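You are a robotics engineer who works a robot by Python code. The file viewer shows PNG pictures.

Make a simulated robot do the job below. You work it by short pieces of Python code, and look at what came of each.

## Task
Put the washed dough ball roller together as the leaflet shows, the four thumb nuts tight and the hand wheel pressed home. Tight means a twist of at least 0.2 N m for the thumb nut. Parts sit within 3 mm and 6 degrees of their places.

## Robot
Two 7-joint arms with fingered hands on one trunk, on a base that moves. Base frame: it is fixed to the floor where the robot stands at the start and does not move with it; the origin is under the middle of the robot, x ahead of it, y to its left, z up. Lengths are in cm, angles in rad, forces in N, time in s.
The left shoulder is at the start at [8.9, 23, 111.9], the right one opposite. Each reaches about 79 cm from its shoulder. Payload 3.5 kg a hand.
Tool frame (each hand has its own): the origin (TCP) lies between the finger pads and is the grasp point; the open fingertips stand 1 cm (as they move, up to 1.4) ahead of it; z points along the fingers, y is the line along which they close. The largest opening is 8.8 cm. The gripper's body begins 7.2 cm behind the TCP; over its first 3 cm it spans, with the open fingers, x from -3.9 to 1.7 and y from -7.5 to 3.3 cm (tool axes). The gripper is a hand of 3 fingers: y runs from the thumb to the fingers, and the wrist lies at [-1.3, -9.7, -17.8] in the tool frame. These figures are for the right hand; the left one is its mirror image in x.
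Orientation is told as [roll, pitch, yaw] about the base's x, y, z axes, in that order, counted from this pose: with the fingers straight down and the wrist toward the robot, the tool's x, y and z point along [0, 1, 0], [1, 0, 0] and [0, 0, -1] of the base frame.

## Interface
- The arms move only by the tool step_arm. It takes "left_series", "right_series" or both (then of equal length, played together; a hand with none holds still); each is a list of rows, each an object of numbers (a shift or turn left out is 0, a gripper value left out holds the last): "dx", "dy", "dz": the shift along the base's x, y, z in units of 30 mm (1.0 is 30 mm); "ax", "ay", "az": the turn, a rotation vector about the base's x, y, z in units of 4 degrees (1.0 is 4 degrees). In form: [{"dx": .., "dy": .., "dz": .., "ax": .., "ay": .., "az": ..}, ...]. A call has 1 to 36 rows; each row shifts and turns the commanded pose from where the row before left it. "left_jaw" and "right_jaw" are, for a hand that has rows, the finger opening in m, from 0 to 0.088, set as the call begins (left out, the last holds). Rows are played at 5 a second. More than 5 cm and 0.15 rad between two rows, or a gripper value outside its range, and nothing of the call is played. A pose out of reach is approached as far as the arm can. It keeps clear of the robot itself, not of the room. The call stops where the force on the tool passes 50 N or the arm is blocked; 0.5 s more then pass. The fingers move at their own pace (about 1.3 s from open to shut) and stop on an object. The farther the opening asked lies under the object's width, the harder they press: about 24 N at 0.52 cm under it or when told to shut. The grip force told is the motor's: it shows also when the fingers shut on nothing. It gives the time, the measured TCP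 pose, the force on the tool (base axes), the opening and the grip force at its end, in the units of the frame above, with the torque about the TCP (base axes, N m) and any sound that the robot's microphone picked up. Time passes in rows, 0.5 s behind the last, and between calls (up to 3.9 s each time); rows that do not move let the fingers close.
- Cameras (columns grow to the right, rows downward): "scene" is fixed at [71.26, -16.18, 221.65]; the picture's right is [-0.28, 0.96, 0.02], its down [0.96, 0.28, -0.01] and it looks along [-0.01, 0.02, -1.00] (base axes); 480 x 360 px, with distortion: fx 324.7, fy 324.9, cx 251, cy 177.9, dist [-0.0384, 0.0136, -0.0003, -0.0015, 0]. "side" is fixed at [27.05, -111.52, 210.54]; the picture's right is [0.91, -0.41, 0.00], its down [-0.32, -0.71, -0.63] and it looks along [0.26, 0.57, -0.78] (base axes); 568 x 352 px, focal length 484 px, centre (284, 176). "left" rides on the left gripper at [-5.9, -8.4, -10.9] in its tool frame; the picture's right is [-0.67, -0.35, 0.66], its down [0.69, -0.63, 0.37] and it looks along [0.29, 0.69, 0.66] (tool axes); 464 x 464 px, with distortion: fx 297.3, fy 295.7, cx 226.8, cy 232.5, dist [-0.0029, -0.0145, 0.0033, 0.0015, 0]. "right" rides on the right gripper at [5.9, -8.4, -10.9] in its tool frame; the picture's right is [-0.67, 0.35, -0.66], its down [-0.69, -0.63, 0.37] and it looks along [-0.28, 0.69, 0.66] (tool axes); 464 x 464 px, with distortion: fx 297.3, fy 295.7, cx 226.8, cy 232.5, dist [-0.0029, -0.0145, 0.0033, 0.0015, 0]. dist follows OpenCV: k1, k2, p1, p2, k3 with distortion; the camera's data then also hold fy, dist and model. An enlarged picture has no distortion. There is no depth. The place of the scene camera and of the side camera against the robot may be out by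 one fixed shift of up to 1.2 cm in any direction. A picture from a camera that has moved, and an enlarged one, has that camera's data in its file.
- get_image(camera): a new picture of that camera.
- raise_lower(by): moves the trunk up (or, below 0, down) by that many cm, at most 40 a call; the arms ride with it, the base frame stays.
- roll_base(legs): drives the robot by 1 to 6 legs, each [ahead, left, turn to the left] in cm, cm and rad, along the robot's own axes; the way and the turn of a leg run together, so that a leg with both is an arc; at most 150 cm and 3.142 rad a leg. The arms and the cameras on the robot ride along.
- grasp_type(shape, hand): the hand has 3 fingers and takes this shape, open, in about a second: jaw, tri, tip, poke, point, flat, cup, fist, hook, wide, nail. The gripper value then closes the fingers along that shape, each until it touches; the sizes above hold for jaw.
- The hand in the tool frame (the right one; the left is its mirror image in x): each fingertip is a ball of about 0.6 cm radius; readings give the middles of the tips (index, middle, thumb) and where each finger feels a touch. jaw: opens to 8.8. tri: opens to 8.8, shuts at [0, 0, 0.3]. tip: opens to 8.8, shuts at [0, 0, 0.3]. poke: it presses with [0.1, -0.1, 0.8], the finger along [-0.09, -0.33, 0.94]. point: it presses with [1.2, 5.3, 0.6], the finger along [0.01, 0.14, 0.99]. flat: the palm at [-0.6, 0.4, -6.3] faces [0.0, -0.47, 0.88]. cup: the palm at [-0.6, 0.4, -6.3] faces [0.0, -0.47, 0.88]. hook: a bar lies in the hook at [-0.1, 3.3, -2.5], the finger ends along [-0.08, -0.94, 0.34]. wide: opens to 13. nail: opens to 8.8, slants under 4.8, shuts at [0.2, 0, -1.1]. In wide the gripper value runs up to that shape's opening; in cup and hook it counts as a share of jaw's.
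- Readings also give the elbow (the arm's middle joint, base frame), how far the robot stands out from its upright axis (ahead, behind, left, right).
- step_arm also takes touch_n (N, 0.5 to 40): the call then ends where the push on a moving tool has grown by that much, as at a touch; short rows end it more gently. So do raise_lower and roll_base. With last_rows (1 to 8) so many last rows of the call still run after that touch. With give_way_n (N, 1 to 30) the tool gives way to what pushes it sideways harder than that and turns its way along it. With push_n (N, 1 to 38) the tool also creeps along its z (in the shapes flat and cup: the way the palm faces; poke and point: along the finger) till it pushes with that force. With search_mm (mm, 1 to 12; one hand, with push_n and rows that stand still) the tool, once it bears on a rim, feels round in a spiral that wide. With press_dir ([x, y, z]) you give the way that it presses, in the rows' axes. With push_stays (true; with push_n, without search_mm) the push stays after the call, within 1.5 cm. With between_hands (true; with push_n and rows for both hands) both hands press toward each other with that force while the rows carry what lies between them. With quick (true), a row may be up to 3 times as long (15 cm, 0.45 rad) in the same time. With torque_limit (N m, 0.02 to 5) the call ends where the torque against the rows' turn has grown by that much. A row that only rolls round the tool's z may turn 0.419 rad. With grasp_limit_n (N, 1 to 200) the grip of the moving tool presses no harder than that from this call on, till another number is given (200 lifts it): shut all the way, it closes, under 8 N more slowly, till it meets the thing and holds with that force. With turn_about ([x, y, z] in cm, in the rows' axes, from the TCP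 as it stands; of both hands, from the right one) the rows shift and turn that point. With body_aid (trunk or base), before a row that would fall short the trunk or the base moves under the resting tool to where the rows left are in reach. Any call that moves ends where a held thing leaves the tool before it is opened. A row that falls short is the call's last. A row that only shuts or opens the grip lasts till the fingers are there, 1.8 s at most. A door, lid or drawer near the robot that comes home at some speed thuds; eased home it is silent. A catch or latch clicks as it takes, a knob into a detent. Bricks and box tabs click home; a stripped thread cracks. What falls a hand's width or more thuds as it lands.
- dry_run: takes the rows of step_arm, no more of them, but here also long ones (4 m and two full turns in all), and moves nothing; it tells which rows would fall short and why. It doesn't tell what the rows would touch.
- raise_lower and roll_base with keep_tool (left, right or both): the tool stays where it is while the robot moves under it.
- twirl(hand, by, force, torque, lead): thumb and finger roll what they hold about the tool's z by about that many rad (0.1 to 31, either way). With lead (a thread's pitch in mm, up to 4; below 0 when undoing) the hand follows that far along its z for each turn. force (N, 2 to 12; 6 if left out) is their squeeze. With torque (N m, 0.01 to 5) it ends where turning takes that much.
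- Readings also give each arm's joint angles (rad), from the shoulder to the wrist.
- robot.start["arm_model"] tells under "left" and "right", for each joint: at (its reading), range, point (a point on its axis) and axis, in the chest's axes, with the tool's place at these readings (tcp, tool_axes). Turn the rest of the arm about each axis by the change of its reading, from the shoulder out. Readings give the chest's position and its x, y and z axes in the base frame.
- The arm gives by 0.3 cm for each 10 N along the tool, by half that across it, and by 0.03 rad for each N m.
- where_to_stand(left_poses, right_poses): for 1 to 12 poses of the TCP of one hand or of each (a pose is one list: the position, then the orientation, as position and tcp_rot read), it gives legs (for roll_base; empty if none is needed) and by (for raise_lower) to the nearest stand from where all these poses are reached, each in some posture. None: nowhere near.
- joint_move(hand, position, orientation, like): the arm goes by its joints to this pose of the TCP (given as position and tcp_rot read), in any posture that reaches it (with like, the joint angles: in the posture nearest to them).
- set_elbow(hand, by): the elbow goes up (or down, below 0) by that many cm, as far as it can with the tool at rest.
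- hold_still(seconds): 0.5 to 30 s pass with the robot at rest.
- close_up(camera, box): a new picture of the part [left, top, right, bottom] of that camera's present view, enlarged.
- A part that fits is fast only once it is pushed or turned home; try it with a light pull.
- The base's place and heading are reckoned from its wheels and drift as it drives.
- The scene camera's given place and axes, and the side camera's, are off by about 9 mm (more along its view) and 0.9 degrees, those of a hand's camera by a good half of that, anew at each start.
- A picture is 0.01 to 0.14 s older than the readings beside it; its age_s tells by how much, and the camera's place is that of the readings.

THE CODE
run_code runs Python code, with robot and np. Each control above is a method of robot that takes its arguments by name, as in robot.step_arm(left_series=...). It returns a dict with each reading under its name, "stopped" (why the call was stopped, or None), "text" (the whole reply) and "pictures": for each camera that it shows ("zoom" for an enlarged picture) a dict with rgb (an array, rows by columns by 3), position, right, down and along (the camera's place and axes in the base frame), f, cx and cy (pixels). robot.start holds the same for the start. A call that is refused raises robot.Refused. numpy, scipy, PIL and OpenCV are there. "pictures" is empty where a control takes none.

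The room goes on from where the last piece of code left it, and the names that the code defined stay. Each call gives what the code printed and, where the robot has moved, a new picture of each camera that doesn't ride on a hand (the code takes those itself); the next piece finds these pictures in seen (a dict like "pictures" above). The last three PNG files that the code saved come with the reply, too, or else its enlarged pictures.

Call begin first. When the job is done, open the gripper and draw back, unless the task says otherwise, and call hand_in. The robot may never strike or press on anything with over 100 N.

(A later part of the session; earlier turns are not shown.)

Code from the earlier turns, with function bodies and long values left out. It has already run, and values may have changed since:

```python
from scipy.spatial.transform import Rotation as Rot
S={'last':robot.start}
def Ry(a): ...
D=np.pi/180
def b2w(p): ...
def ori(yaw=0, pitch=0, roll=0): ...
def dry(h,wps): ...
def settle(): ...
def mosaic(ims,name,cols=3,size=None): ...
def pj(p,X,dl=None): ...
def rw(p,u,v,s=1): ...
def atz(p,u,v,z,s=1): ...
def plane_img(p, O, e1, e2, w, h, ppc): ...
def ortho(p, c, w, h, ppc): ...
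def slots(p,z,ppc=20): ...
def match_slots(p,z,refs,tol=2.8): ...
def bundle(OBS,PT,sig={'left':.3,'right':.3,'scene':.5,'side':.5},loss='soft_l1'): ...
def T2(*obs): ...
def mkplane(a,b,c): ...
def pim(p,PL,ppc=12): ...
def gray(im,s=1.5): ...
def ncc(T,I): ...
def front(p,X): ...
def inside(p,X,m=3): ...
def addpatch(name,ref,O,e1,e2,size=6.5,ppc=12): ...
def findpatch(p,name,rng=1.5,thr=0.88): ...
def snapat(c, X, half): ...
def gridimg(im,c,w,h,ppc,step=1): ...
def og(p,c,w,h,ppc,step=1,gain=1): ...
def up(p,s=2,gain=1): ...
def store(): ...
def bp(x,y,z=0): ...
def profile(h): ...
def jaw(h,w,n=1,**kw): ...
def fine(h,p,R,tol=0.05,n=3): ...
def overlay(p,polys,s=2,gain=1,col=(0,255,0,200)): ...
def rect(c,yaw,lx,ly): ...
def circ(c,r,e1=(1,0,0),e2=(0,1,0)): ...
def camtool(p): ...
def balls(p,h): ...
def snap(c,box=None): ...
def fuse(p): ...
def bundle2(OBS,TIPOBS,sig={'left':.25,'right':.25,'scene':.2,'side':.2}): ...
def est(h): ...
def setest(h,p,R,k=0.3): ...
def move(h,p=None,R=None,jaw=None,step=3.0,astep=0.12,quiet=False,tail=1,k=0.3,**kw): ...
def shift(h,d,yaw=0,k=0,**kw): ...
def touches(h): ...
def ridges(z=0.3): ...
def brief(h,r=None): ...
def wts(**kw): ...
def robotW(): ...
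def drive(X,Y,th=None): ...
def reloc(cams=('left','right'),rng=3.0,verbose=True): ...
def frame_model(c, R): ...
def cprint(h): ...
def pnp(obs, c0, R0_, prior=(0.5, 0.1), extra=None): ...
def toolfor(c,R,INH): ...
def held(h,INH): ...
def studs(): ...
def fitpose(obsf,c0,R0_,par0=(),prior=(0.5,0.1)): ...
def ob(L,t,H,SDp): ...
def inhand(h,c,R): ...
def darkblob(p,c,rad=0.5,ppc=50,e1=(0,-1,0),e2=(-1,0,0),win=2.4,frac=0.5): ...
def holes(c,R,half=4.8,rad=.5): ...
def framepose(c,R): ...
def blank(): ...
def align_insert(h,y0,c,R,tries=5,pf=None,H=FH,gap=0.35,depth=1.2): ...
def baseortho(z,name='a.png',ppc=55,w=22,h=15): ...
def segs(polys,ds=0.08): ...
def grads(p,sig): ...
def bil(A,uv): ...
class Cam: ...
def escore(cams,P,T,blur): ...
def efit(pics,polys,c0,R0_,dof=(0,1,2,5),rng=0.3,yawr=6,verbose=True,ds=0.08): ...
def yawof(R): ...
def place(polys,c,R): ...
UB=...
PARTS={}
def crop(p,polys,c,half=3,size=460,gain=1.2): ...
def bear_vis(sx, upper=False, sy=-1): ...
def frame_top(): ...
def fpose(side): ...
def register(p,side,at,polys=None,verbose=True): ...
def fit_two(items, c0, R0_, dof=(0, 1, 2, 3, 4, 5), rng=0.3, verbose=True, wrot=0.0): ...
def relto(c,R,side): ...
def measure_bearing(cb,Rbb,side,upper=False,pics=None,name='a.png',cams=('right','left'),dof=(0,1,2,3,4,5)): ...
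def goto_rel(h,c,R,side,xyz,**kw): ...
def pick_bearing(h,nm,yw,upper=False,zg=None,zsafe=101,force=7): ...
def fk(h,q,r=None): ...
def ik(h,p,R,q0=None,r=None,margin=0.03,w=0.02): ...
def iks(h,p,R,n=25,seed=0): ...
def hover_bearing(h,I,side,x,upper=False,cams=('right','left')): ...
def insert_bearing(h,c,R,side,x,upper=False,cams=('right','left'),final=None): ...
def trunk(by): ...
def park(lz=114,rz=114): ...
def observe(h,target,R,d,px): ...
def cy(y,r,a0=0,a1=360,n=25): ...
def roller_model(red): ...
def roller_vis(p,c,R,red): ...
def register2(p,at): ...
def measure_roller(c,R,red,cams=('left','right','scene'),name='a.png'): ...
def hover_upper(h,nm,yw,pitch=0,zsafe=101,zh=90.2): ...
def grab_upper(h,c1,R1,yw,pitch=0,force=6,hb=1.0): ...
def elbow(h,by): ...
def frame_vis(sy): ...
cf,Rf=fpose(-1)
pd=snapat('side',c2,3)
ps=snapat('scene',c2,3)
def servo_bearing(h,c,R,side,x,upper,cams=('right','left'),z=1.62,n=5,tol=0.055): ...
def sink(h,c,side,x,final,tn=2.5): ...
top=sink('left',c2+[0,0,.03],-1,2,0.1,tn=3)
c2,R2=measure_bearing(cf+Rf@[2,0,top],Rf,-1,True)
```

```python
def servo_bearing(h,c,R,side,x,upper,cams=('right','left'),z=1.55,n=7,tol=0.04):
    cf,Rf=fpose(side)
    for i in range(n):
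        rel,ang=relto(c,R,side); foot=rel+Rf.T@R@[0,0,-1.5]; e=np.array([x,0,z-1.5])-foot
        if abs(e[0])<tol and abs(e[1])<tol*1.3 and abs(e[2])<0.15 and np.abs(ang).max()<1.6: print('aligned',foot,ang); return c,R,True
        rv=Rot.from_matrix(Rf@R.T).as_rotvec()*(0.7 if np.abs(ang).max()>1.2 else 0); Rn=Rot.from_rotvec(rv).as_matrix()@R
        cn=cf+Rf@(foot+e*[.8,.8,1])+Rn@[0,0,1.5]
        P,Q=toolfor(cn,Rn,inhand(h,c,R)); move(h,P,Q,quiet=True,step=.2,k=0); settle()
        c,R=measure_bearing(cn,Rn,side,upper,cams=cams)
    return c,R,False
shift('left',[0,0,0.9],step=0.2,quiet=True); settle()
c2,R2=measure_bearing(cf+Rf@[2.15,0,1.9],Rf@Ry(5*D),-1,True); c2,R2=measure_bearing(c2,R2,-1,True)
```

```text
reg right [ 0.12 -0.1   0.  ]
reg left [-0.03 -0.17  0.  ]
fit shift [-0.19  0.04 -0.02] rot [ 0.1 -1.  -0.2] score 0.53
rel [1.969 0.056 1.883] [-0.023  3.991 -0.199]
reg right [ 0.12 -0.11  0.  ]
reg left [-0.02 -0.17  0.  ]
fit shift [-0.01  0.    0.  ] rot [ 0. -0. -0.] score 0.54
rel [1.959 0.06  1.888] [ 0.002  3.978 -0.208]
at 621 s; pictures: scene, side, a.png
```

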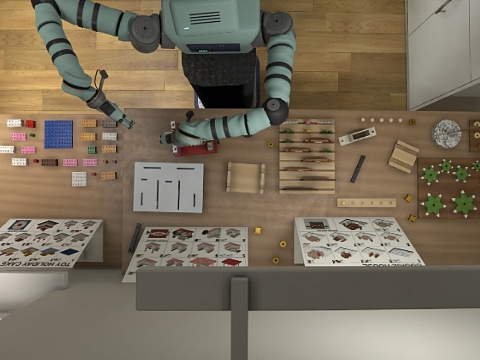

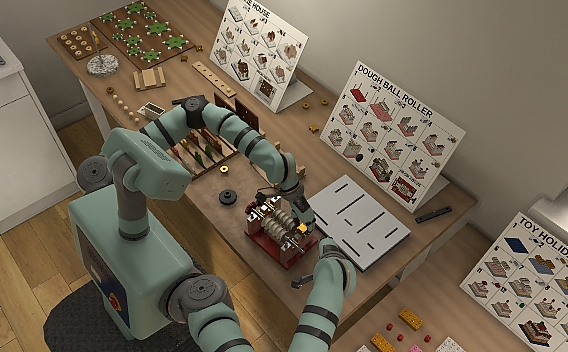

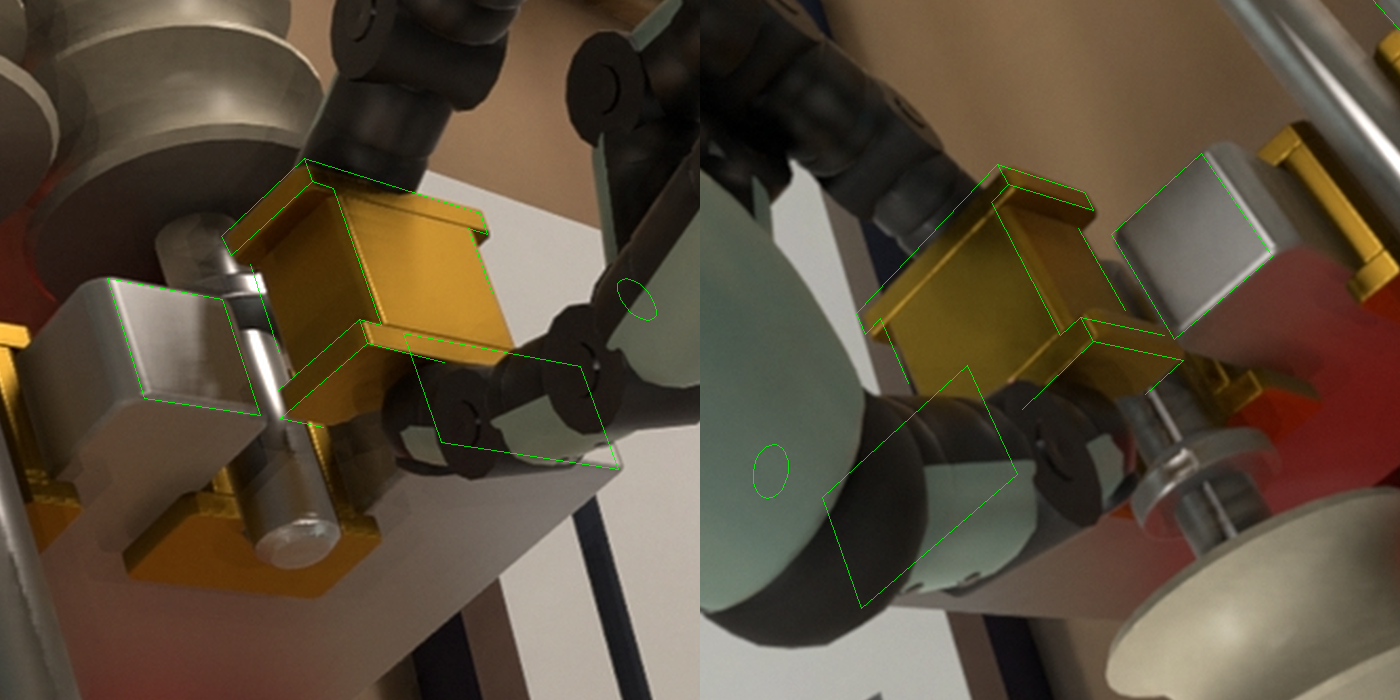

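```python
c2,R2,ok=servo_bearing('left',c2,R2,-1,2.02,True,z=1.5)
top=sink('left',c2,-1,2,0.1)
c2,R2=measure_bearing(cf+Rf@[2,0,top],Rf,-1,True)
```

```text
reg right [ 0.13 -0.13  0.  ]
reg left [ 0.11 -0.09  0.  ]
fit shift [0.04 0.03 0.02] rot [ 0.2  0.4 -0.3] score 0.62
rel [2.063 0.043 1.524] [ 0.22   1.538 -0.38 ]
aligned [2.023 0.049 0.024] [ 0.22   1.538 -0.38 ]
left p [ 47.27 -64.46  95.18] rpy [  4.3   1.4 -83. ] F [-0.8 -0.4 -0.3] T [-0.02  0.02  0.02] w 2.02 g 8.6 elb [ 40. -27. 118.] | stop: stopped in row 11 (left hand): the force on the tool changed by as much as was asked
top 0.67
left touch [[0.03, 1.27, 0.31], None, [0.0, -1.21, 0.32]] tips [[-0.05, 1.46, 0.33], [0.61, -0.26, -4.89], [-0.06, -1.66, 0.26]]
reg right [ 0.12 -0.13  0.  ]
reg left [ 0.06 -0.13  0.  ]
fit shift [ 0.05  0.02 -0.2 ] rot [ 0.5  2.4 -0.9] score 0.53
rel [2.049 0.02  0.47 ] [ 0.737  2.339 -0.835]
at 625 s; pictures: scene, side, a.png
```

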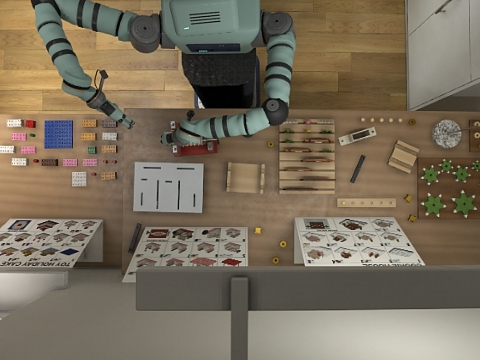

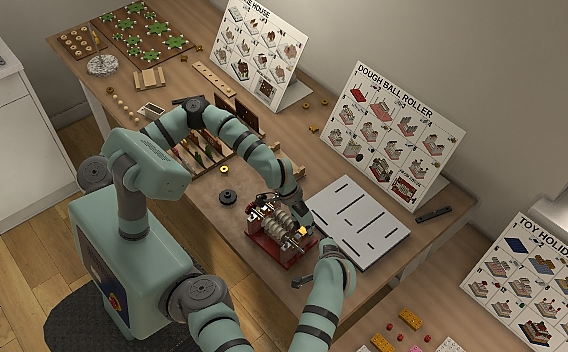

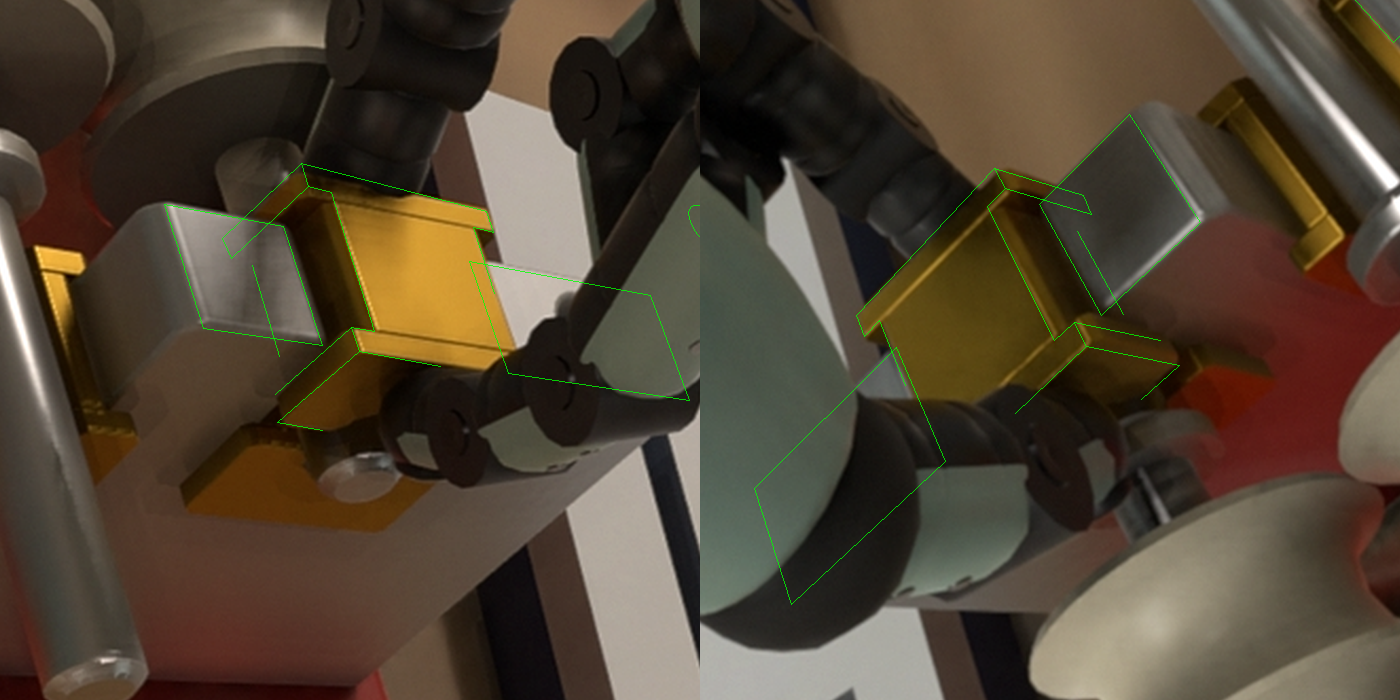

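```python
def release_upper(h,side,x,cams=('right','left')):
    jaw(h,3.0); cprint(h); shift(h,[0,0,2.2],step=.5,touch_n=4,quiet=True); settle()
    cf,Rf=fpose(side); c,R=measure_bearing(cf+Rf@[x,0,0.05],Rf,side,True,cams=cams); shift(h,[0,0,9],quiet=True); return c,R
c2,R2=release_upper('left',-1,2)
```

```text
left touch [None, None, [-0.01, -2.76, -0.07]] tips [[-0.05, 1.93, 0.33], [0.61, -0.26, -4.89], [0.01, -2.01, 0.1]]
reg right [ 0.13 -0.12  0.  ]
reg left [-0.08 -0.15  0.  ]
fit shift [ 0.02 -0.02 -0.03] rot [ 1.1  2.2 -0.1] score 0.54
rel [ 2.016 -0.017  0.024] [ 1.286  2.141 -0.085]
at 630 s; pictures: scene, side, a.png
```

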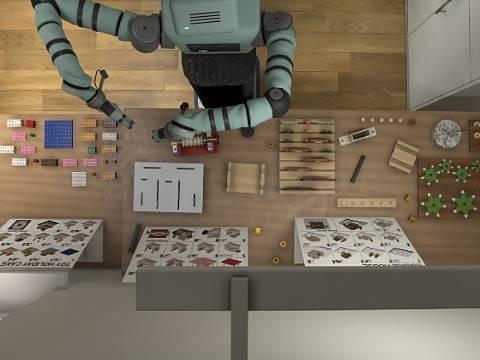

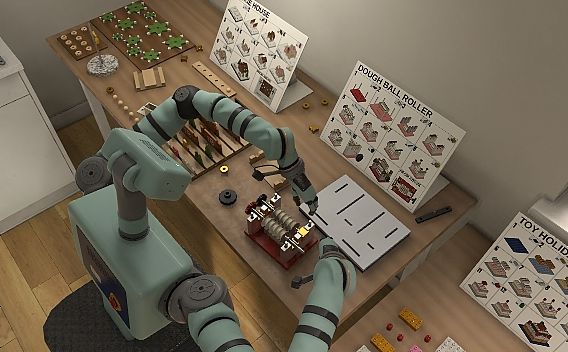

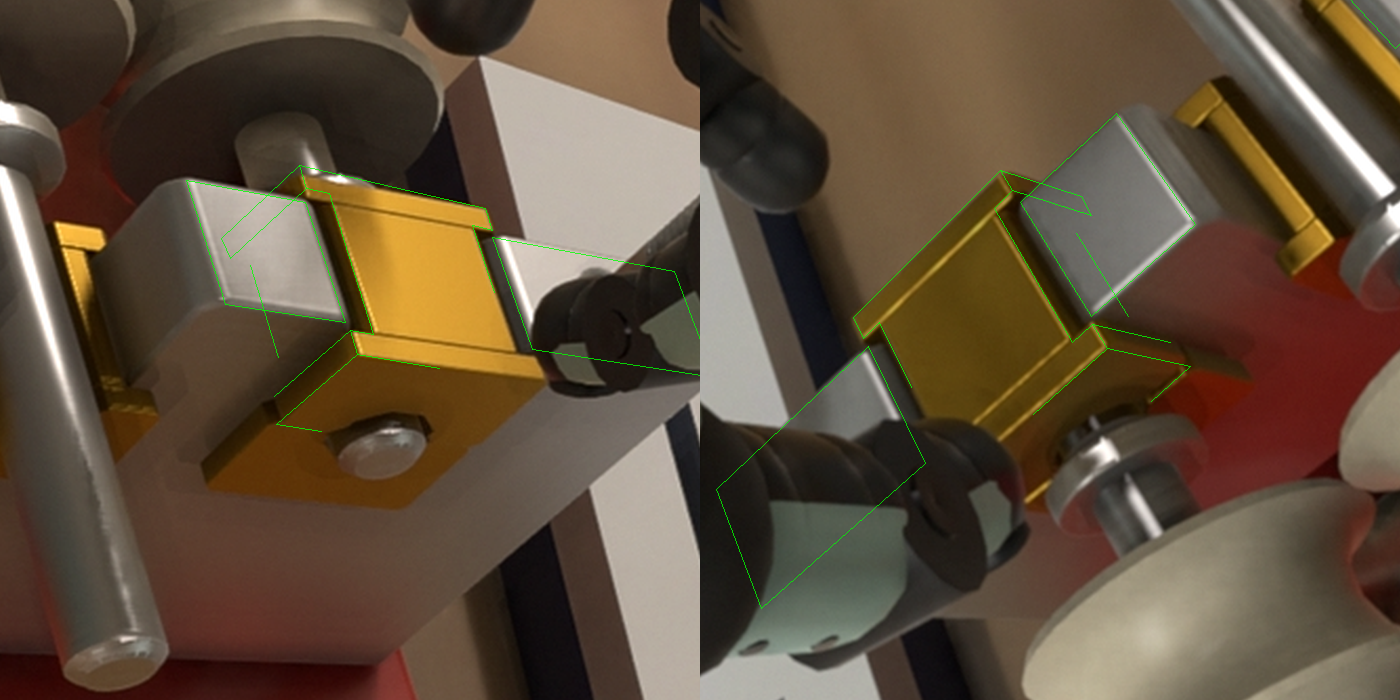

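```python
def fetch_upper(nm,yw,stand,via,side,x,back=(2,-48.5),pitch=0):
    park(); drive(*stand); reloc()
    move('left',via,ori(yw,pitch),quiet=True)
    r=hover_upper('left',nm,yw,pitch)
    if r is None: return None
    I=grab_upper('left',*r,yw,pitch,force=7)
    if I is None: return None
    shift('left',[0,0,18],step=2,quiet=True); X,Y,_=robotW()
    move('left',[X+52,Y+16,112],ori((yw-84.9)/2),quiet=True); move('left',[X+44,Y+14,112],ori(-84.9),quiet=True)
    drive(*back); reloc(('right',))
    observe('right',bp(0,6.8*side,8),ori(45,-10),31,(130,190))
    return hover_bearing('left',I,side,x,True)
res=fetch_upper('U2',-3.2,(11,-47),[70,-29,108],-1,-2)
```

```text
robot [ 11.18  -46.763   0.022]
reloc [-0.122  0.115 -0.   ] [('l', 'A00'), ('l', 'A01'), ('l', 'A02'), ('l', 'A12'), ('l', 'B02'), ('r', 'A11'), ('r', 'A12'), ('r', 'A20'), ('r', 'A21'), ('r', 'A22'), ('r', 'A30'), ('r', 'A31'), ('r', 'A32'), ('r', 'P0'), ('r', 'P1'), ('r', 'P2'), ('r', 'P3'), ('r', 'P4')] rms 0.14 robot [ 11.057 -46.638   0.021]
left p [ 82.46 -31.42  90.03] rpy [ 0.1  0.  -3.1] F [-0.4  0.   0.3] T [ 0.02 -0.04 -0.01] w 3.77 g 0.3 elb [ 49. -15. 114.] | stop: None
fit shift [-0.16  0.01  0.  ] rot [0.  0.  1.7] score 0.53
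left p [ 82.38 -31.22  86.89] rpy [ 0.   0.  -3.2] F [-0.4  1.9 -0.1] T [ 0.02 -0.02  0.01] w 3.27 g 0.1 elb [ 49. -15. 113.] | stop: stopped in row 9 (left hand): the force on the tool changed by as much as was asked
left touch None tips [[0.02, 2.29, 0.28], [0.67, -0.31, -3.86], [0.01, -2.33, 0.21]]
tip below TCP 0.9 up 0.31999999999999995
left touch [[-0.02, 1.25, 0.3], None, [0.01, -1.19, 0.23]] tips [[0.12, 1.5, 0.34], [0.63, -0.35, -4.72], [0.01, -1.61, 0.23]]
left p [ 82.48 -31.24  90.32] rpy [ 0.1  0.1 -3.1] F [ 0.3  0.2 -0.5] T [ 0.02  0.03 -0.01] w 1.81 g 7.0 elb [ 49. -14. 115.] | stop: None
left touch [[-0.03, 1.16, 0.28], None, [0.01, -1.24, 0.21]] tips [[0.12, 1.5, 0.34], [0.67, -0.2, -4.86], [0.01, -1.61, 0.23]]
fit shift [ 0.02 -0.12  0.  ] rot [2.5 3.  0.8] score 0.63
in hand [-0.114 -0.078 -0.25 ]
robot [  1.539 -48.457   0.019]
reloc [-0.027 -0.012  0.002] [('r', 'A11'), ('r', 'A12'), ('r', 'A20'), ('r', 'A21'), ('r', 'A22'), ('r', 'A30'), ('r', 'A31'), ('r', 'A32'), ('r', 'P0'), ('r', 'P1'), ('r', 'P2'), ('r', 'P3'), ('r', 'P4')] rms 0.27 robot [  1.504 -48.566   0.022]
left p [ 43.33 -64.85  96.7 ] rpy [ -2.3  -3.3 -87.3] F [-0.1  0.5 -0.3] T [-0.03 -0.04  0.01] w 1.99 g 7.4 elb [ 40. -25. 117.] | stop: None
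reg right [-0.12 -0.09  0.  ]
reg left [-0.19 -0.09  0.  ]
fit shift [ 0.27  0.01 -0.28] rot [-1.8  4.9 -4.4] score 0.57
rel [-1.781 -0.034  1.906] [-1.645  5.058 -4.447]
at 672 s; pictures: scene, side, c.png, a.png
```

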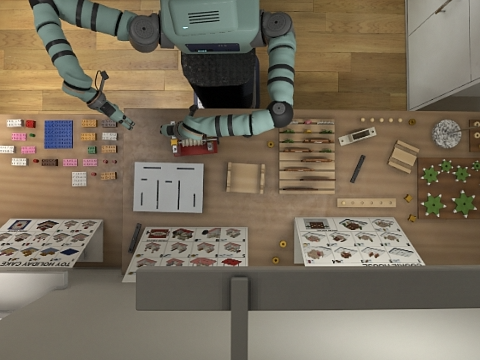

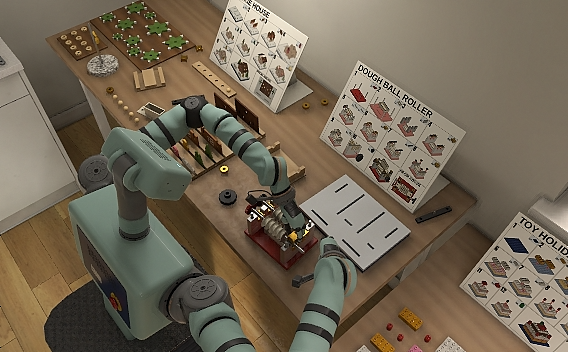

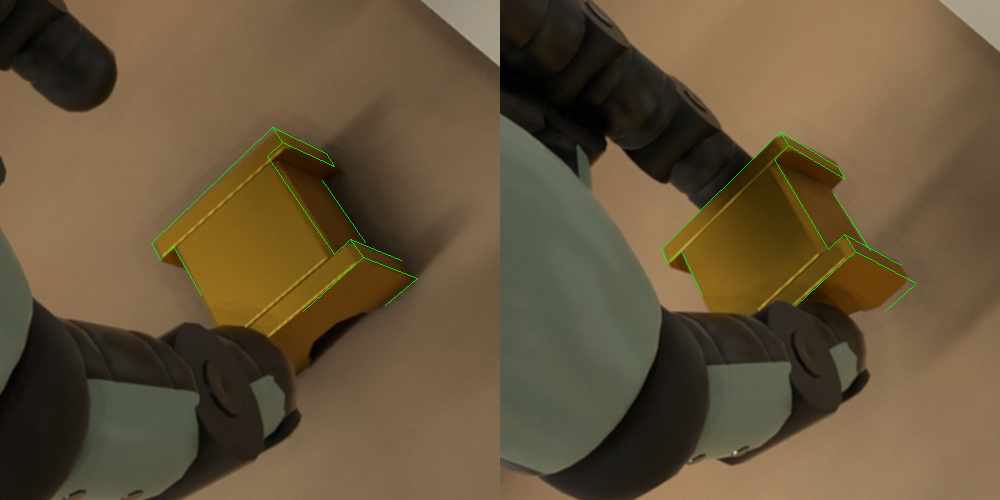

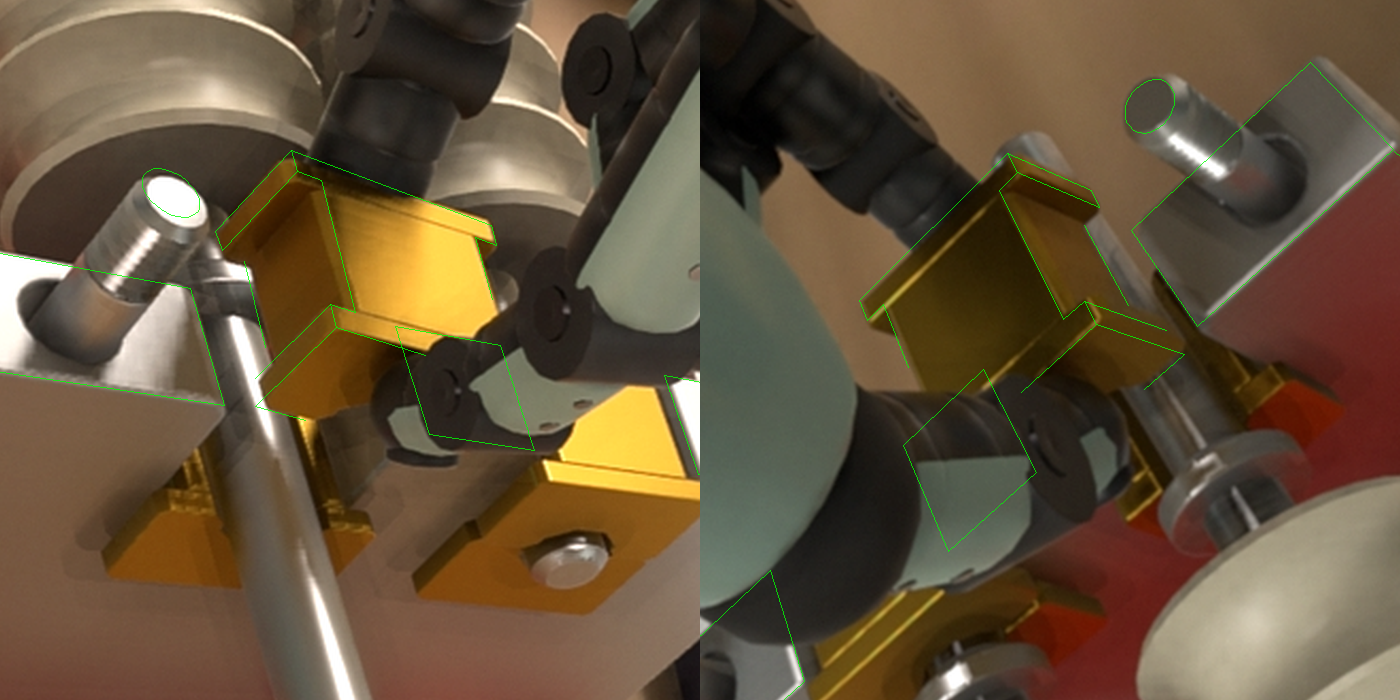

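```python
def seat_upper(h,c,R,side,x,cams=('right','left'),tries=4):
    cf,Rf=fpose(side); dx=0.0
    c,R=goto_rel(h,c,R,side,(x,0,1.85)); c,R=measure_bearing(c,R,side,True,cams=cams)
    for i in range(tries):
        c,R,ok=servo_bearing(h,c,R,side,x+dx,True,cams,z=1.55)
        top=sink(h,c,side,x,0.1)
        c,R=measure_bearing(cf+Rf@[x,0,top],Rf,side,True,cams=cams); rel,ang=relto(c,R,side)
        if rel[2]<0.85: return True,c,R
        dx+=0.05*np.sign(ang[1]) if abs(ang[1])>1.5 else 0; print('caught; dx',dx)
        shift(h,[0,0,0.7],step=0.2,quiet=True); settle(); c,R=measure_bearing(cf+Rf@[x,0,rel[2]+.7],Rf,side,True,cams=cams)
    return False,c,R
ok,c2,R2=seat_upper('left',*res,-1,-2); print(ok)
```

```text
reg right [-0.1  -0.02  0.  ]
reg left [-0.21 -0.03  0.  ]
fit shift [ 0.05 -0.06  0.03] rot [0.2 0.6 0.7] score 0.63
rel [-1.954 -0.06   1.885] [0.291 0.616 0.685]
reg right [-0.1  -0.04  0.  ]
reg left [-0.27 -0.14  0.  ]
fit shift [-0.02  0.05 -0.05] rot [-0.2 -0.  -0. ] score 0.62
rel [-1.989  0.035  1.497] [0.11  0.614 0.677]
aligned [-2.005  0.038 -0.003] [0.11  0.614 0.677]
left p [ 42.96 -64.84  95.66] rpy [  3.2  -1.8 -83. ] F [-0.5  0.2  0.2] T [-0.03  0.02 -0.02] w 2.0 g 6.8 elb [ 40. -26. 119.] | stop: stopped in row 8 (left hand): the force on the tool changed by as much as was asked
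top 0.82
left touch [[-0.11, 1.1, 0.33], None, [-0.15, -1.21, 0.16]] tips [[-0.13, 1.43, 0.25], [0.67, -0.2, -4.86], [-0.01, -1.61, 0.17]]
reg right [-0.11 -0.07  0.  ]
reg left [-0.26 -0.16  0.  ]
fit shift [-0.21  0.05  0.08] rot [ 0.3 -8.9  0.5] score 0.56
rel [-2.201  0.065  0.903] [-0.55  -8.843  0.574]
caught; dx -0.05
reg right [-0.1  -0.05  0.  ]
reg left [-0.18 -0.18  0.  ]
fit shift [-0.06  0.   -0.11] rot [0.6 0.4 1.1] score 0.61
rel [-2.059  0.008  1.49 ] [0.645 0.32  1.112]
aligned [-2.067  0.024 -0.009] [0.645 0.32  1.112]
left p [ 43.23 -64.78  95.86] rpy [  3.   -1.7 -83. ] F [ 0.2  0.7 -0.3] T [ 0.01 -0.03 -0.02] w 2.01 g 7.2 elb [ 40. -27. 119.] | stop: stopped in row 7 (left hand): the force on the tool changed by as much as was asked
top 0.99
left touch [[-0.11, 1.07, 0.26], None, [-0.06, -1.26, 0.19]] tips [[-0.13, 1.43, 0.25], [0.67, -0.2, -4.86], [0.03, -1.54, 0.26]]
reg right [-0.08 -0.04  0.  ]
reg left [-0.05 -0.14  0.  ]
fit shift [ 0.12 -0.01  0.02] rot [-1.3 10.5 -0.4] score 0.54
rel [-1.885 -0.017  1.009] [-0.446 10.604 -0.433]
caught; dx 0.0
reg right [-0.11 -0.04  0.  ]
reg left [-0.1  -0.08  0.  ]
fit shift [-0.01 -0.05 -0.03] rot [-0.4  1.4  0.1] score 0.61
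rel [-2.014 -0.05   1.682] [-0.258  1.449  0.144]
reg right [-0.11 -0.07  0.  ]
reg left [-0.27 -0.02  0.  ]
fit shift [0.03 0.07 0.07] rot [0.3 0.3 0.1] score 0.61
rel [-1.963  0.06   1.621] [0.237 0.723 0.146]
reg right [-0.11 -0.04  0.  ]
reg left [-0.23  0.03  0.  ]
fit shift [ 0.05  0.04 -0.02] rot [-0.  -0.1  0.1] score 0.62
rel [-1.922  0.041  1.527] [0.197 0.659 0.216]
reg right [-0.11 -0.06  0.  ]
reg left [-0.21 -0.24  0.  ]
fit shift [-0.03 -0.02 -0.  ] rot [-0.8 -0.2  0. ] score 0.62
rel [-1.999 -0.016  1.545] [-0.609  0.523  0.231]
aligned [-2.013 -0.032  0.045] [-0.609  0.523  0.231]
left p [ 43.13 -64.74  95.3 ] rpy [  3.9  -1.7 -83.2] F [-0.4 -0.2 -1.2] T [ 0.02 -0.02  0.02] w 2.01 g 6.8 elb [ 40. -26. 119.] | stop: stopped in row 12 (left hand): the force on the tool changed by as much as was asked
top 0.47
left touch [[-0.1, 1.1, 0.3], None, [-0.09, -1.25, 0.2]] tips [[-0.13, 1.43, 0.25], [0.67, -0.2, -4.86], [-0.1, -1.61, 0.17]]
reg right [-0.11 -0.06  0.  ]
reg left [-0.21 -0.04  0.  ]
fit shift [ 0.   -0.02  0.12] rot [ 0.2  2.5 -0.2] score 0.55
rel [-1.999 -0.024  0.592] [ 0.432  2.459 -0.212]
True
at 689 s; pictures: scene, side, a.png
```

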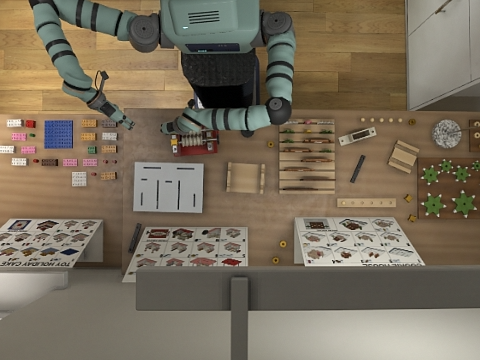

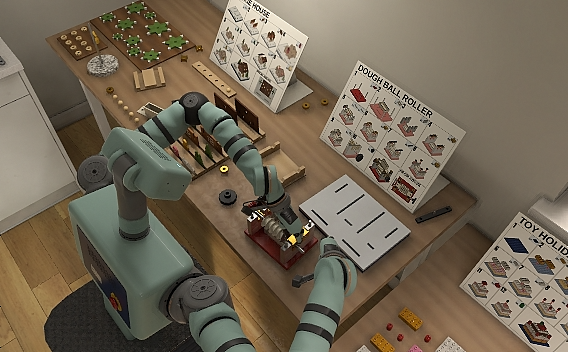

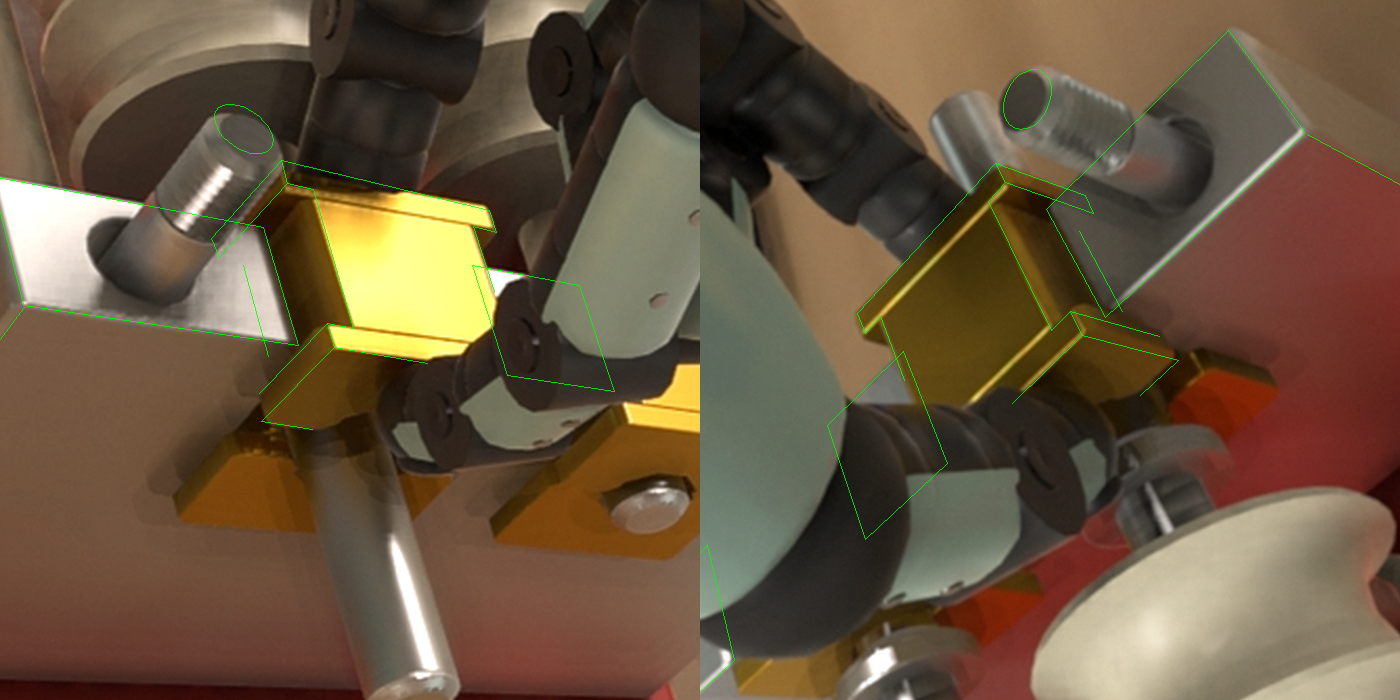

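```python
c2,R2=release_upper('left',-1,-2)
park(); settle()
a=snap('scene',[420,105,480,150]); b=snap('side',[60,10,150,85])
mosaic([up(a,1.6),up(b,1.6)],'b.png')
```

```text
left touch None tips [[-0.02, 2.14, 0.4], [0.67, -0.32, -4.1], [0.02, -2.09, 0.37]]
reg right [-0.12 -0.07  0.  ]
reg left [-0.23 -0.02  0.  ]
fit shift [-0.06  0.02 -0.03] rot [0.1 2.9 1.7] score 0.55
rel [-2.062  0.025  0.02 ] [0.399 2.924 1.724]
at 699 s; pictures: scene, side, a.png, b.png
```

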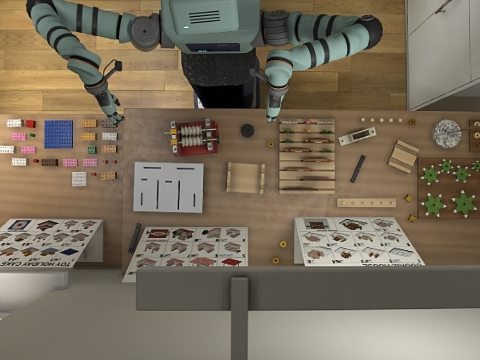

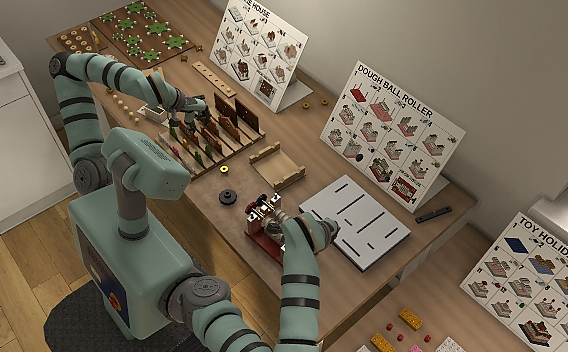

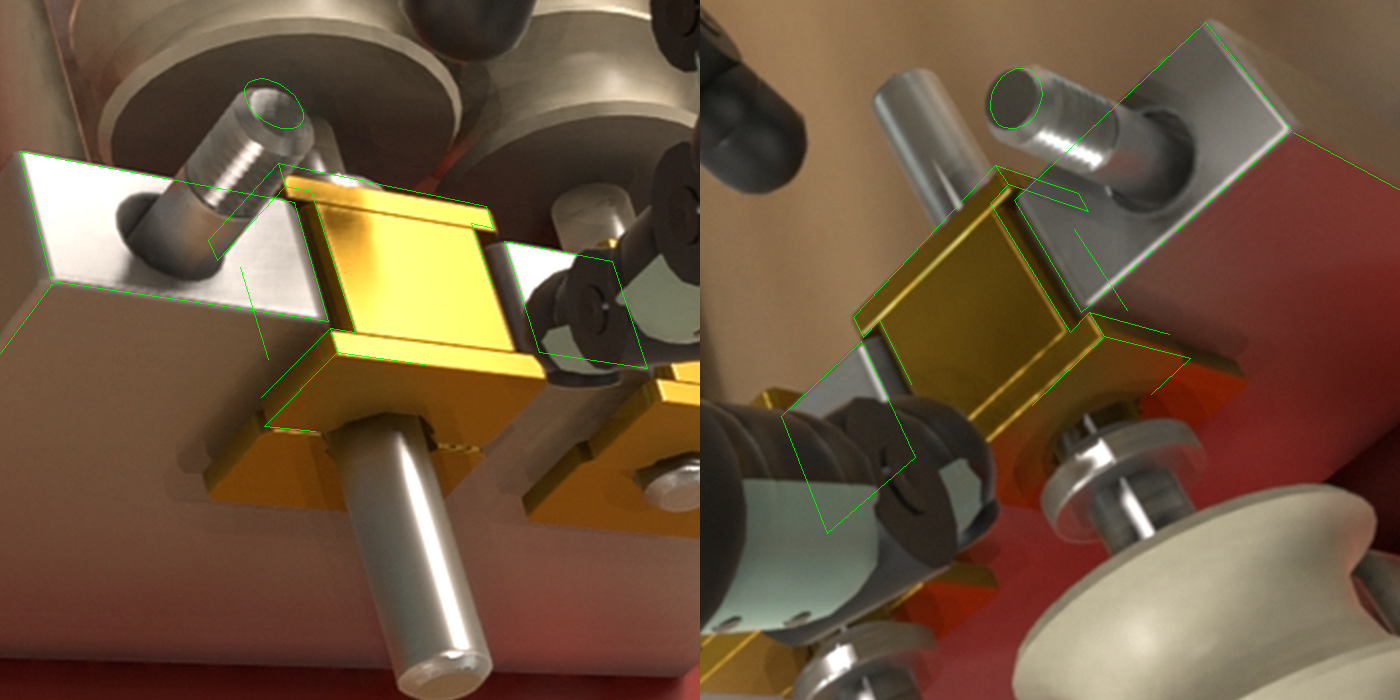

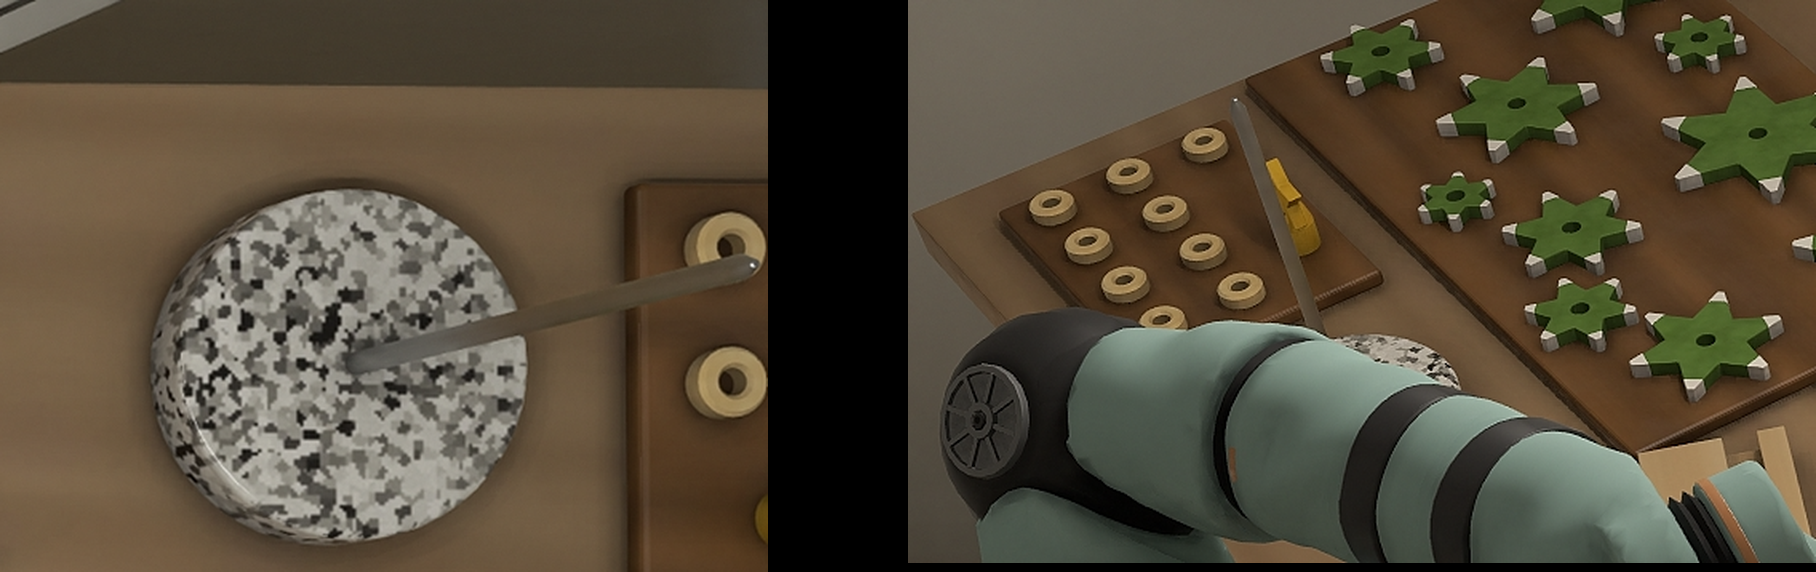

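```python
ROD=T2((a,755,265,1.6),(b,1235-908,100,1.6))[0]; print(ROD)
def clearance(h,q=None):
    q=S['last'][h+'_joint angles'] if q is None else q
    P,Q,pp=fk(h,q); pts_=[b2w(x) for x in pp]; L=np.concatenate([np.linspace(a,b,12) for a,b in zip(pts_[:-1],pts_[1:])])
    d=np.min([np.linalg.norm(x-[ROD[0],ROD[1],min(x[2],ROD[2])]) for x in L]); return round(d,1),np.round(L[L[:,0]>30][:,2].min(),1)
drive(9,-8); reloc()
for nm,yw in[('U3',-42.8),('U4',64.9)]:
    c=PARTS[nm][0]; q,e,el=ik('left',[c[0],c[1],87.2],ori(yw)); print(nm,q,round(e,2),el,clearance('left',q),dry('left',[([60,22,108],ori(yw*.7)),([c[0],c[1],101],ori(yw)),([c[0],c[1],87.2],ori(yw))]).split('\n')[0])
```

```text
[ 41.889  48.88  106.194]
robot [ 9.33  -7.927  0.028]
reloc [-0.038 -0.373  0.003] [('l', 'B00'), ('l', 'B01'), ('l', 'B02'), ('l', 'B10'), ('l', 'B11'), ('l', 'B12'), ('l', 'B20'), ('l', 'B21'), ('l', 'B22'), ('l', 'B32'), ('r', 'B31'), ('r', 'B32'), ('r', 'P0'), ('r', 'P3'), ('r', 'P4')] rms 0.37 robot [ 9.296 -8.427  0.031]
U3 [ 1.333  1.34  -1.273  1.21   2.436 -1.021 -0.56 ] 0.0 [ 34.748  40.364 110.443] (np.float64(7.7), np.float64(100.6)) every row is in reach
U4 [ 1.786  0.872 -1.984  0.872  1.824 -1.332  1.981] 0.0 [ 45.069  28.033 113.835] (np.float64(22.4), np.float64(100.6)) every row is in reach
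at 703 s; pictures: scene, side
```

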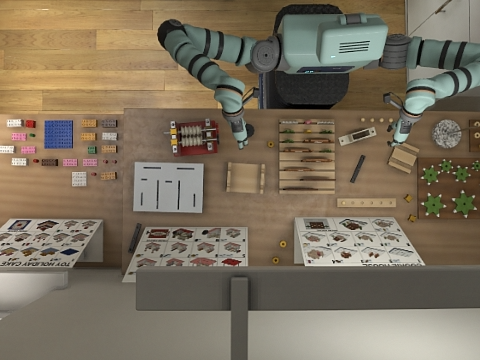

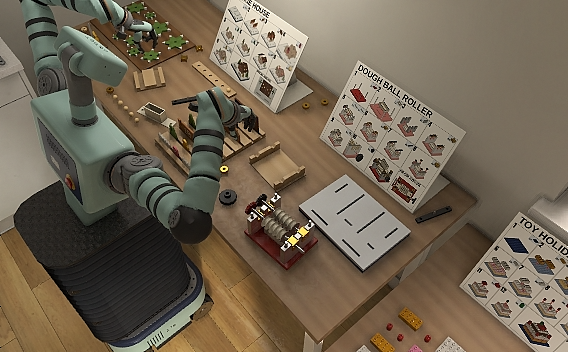

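```python
c=PARTS['U3'][0]
move('left',[60,22,110],ori(-25),quiet=True); print(clearance('left'))
move('left',[c[0],c[1],104],ori(-42.8),step=2); print(clearance('left'))
elbow('left',6); print(clearance('left'))
move('left',[c[0],c[1],96],ori(-42.8),step=1.5); print(clearance('left'))
```

```text
(np.float64(22.6), np.float64(123.5))
left p [ 68.97  32.13 104.06] rpy [ -0.2   0.1 -42.6] F [-0.6  0.3  0.8] T [0.01 0.02 0.01] w 2.86 g 0.0 elb [ 34.  39. 120.] | stop: None
(np.float64(16.6), np.float64(117.6))
left p [ 68.97  32.15 104.02] rpy [ -0.2   0.1 -42.6] F [-0.4 -0.5  0.8] T [0.   0.01 0.01] w 2.86 g 0.1 elb [ 34.  38. 122.] | stop: None left hand out of reach, approached as far as the arm can: row 1
(np.float64(18.7), np.float64(117.6))
left p [69.25 32.15 95.95] rpy [ -0.2   0.1 -42.6] F [0.4 1.4 0.4] T [ 0.02  0.03 -0.02] w 2.86 g 0.1 elb [ 34.  40. 117.] | stop: None
(np.float64(13.0), np.float64(109.5))
at 711 s; pictures: scene, side
```

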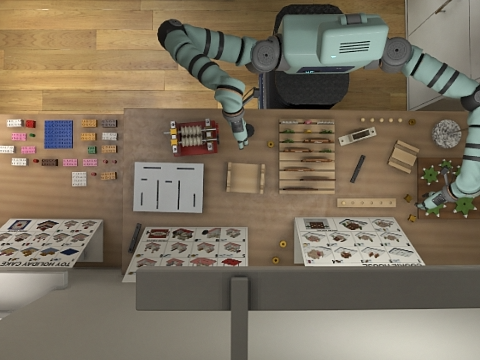

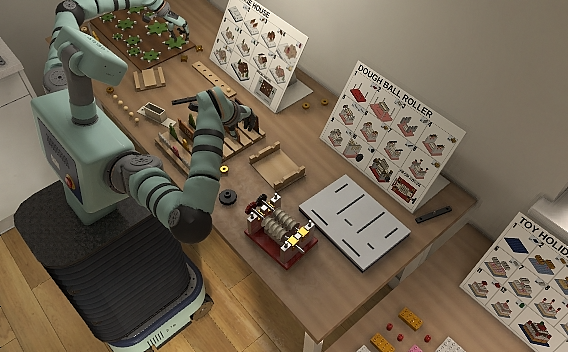

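```python
r=hover_upper('left','U3',-42.8,zsafe=95); print(clearance('left'))
elbow('left',3); cl=clearance('left'); print(cl)
if cl[0]>9.5:
    INH=grab_upper('left',*r,-42.8,force=7); print(clearance('left'))
```

```text
left p [69.2  32.02 90.01] rpy [ -0.1  -0.2 -43.1] F [ 0.6  0.3 -0.5] T [-0.   -0.01 -0.02] w 3.75 g 0.1 elb [ 35.  40. 114.] | stop: None
fit shift [-0.3  -0.19  0.  ] rot [0. 0. 2.] score 0.61
(np.float64(9.8), np.float64(103.6))
left p [69.24 31.98 90.04] rpy [ -0.1  -0.2 -43.1] F [-0.7 -1.   0.5] T [-0.02 -0.03 -0.01] w 3.75 g 0.0 elb [ 35.  39. 117.] | stop: None
(np.float64(11.9), np.float64(103.7))
left p [68.74 32.03 87.11] rpy [ -0.1  -0.3 -43.1] F [-0.7  0.6  1.3] T [-0.03  0.02 -0.01] w 3.24 g 0.1 elb [ 35.  40. 113.] | stop: stopped in row 6 (left hand): the force on the tool changed by as much as was asked
left touch [[-0.3, 2.34, 1.02], None, None] tips [[-0.04, 2.2, 0.42], [0.75, -0.31, -3.94], [0.04, -2.36, 0.34]]
tip below TCP 1.0199999999999998 up 0.20000000000000018
left touch [[-0.16, 1.08, 0.38], None, [0.02, -1.29, 0.15]] tips [[-0.06, 1.4, 0.36], [0.69, -0.28, -4.67], [0.04, -1.73, 0.25]]
left p [69.01 31.91 90.16] rpy [ -0.1  -0.2 -43.1] F [-1.  -0.2 -1.1] T [-0.03  0.01 -0.01] w 1.72 g 6.7 elb [ 34.  40. 115.] | stop: None
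left touch [[-0.08, 1.01, 0.46], None, [0.01, -1.33, 0.26]] tips [[-0.06, 1.4, 0.36], [0.72, -0.15, -5.03], [0.04, -1.73, 0.25]]
fit shift [-0.01 -0.05  0.  ] rot [ 0.1  2.3 -1.3] score 0.73
in hand [-0.043 -0.077 -0.25 ]
(np.float64(9.9), np.float64(103.8))
at 723 s; pictures: scene, side, c.png
```

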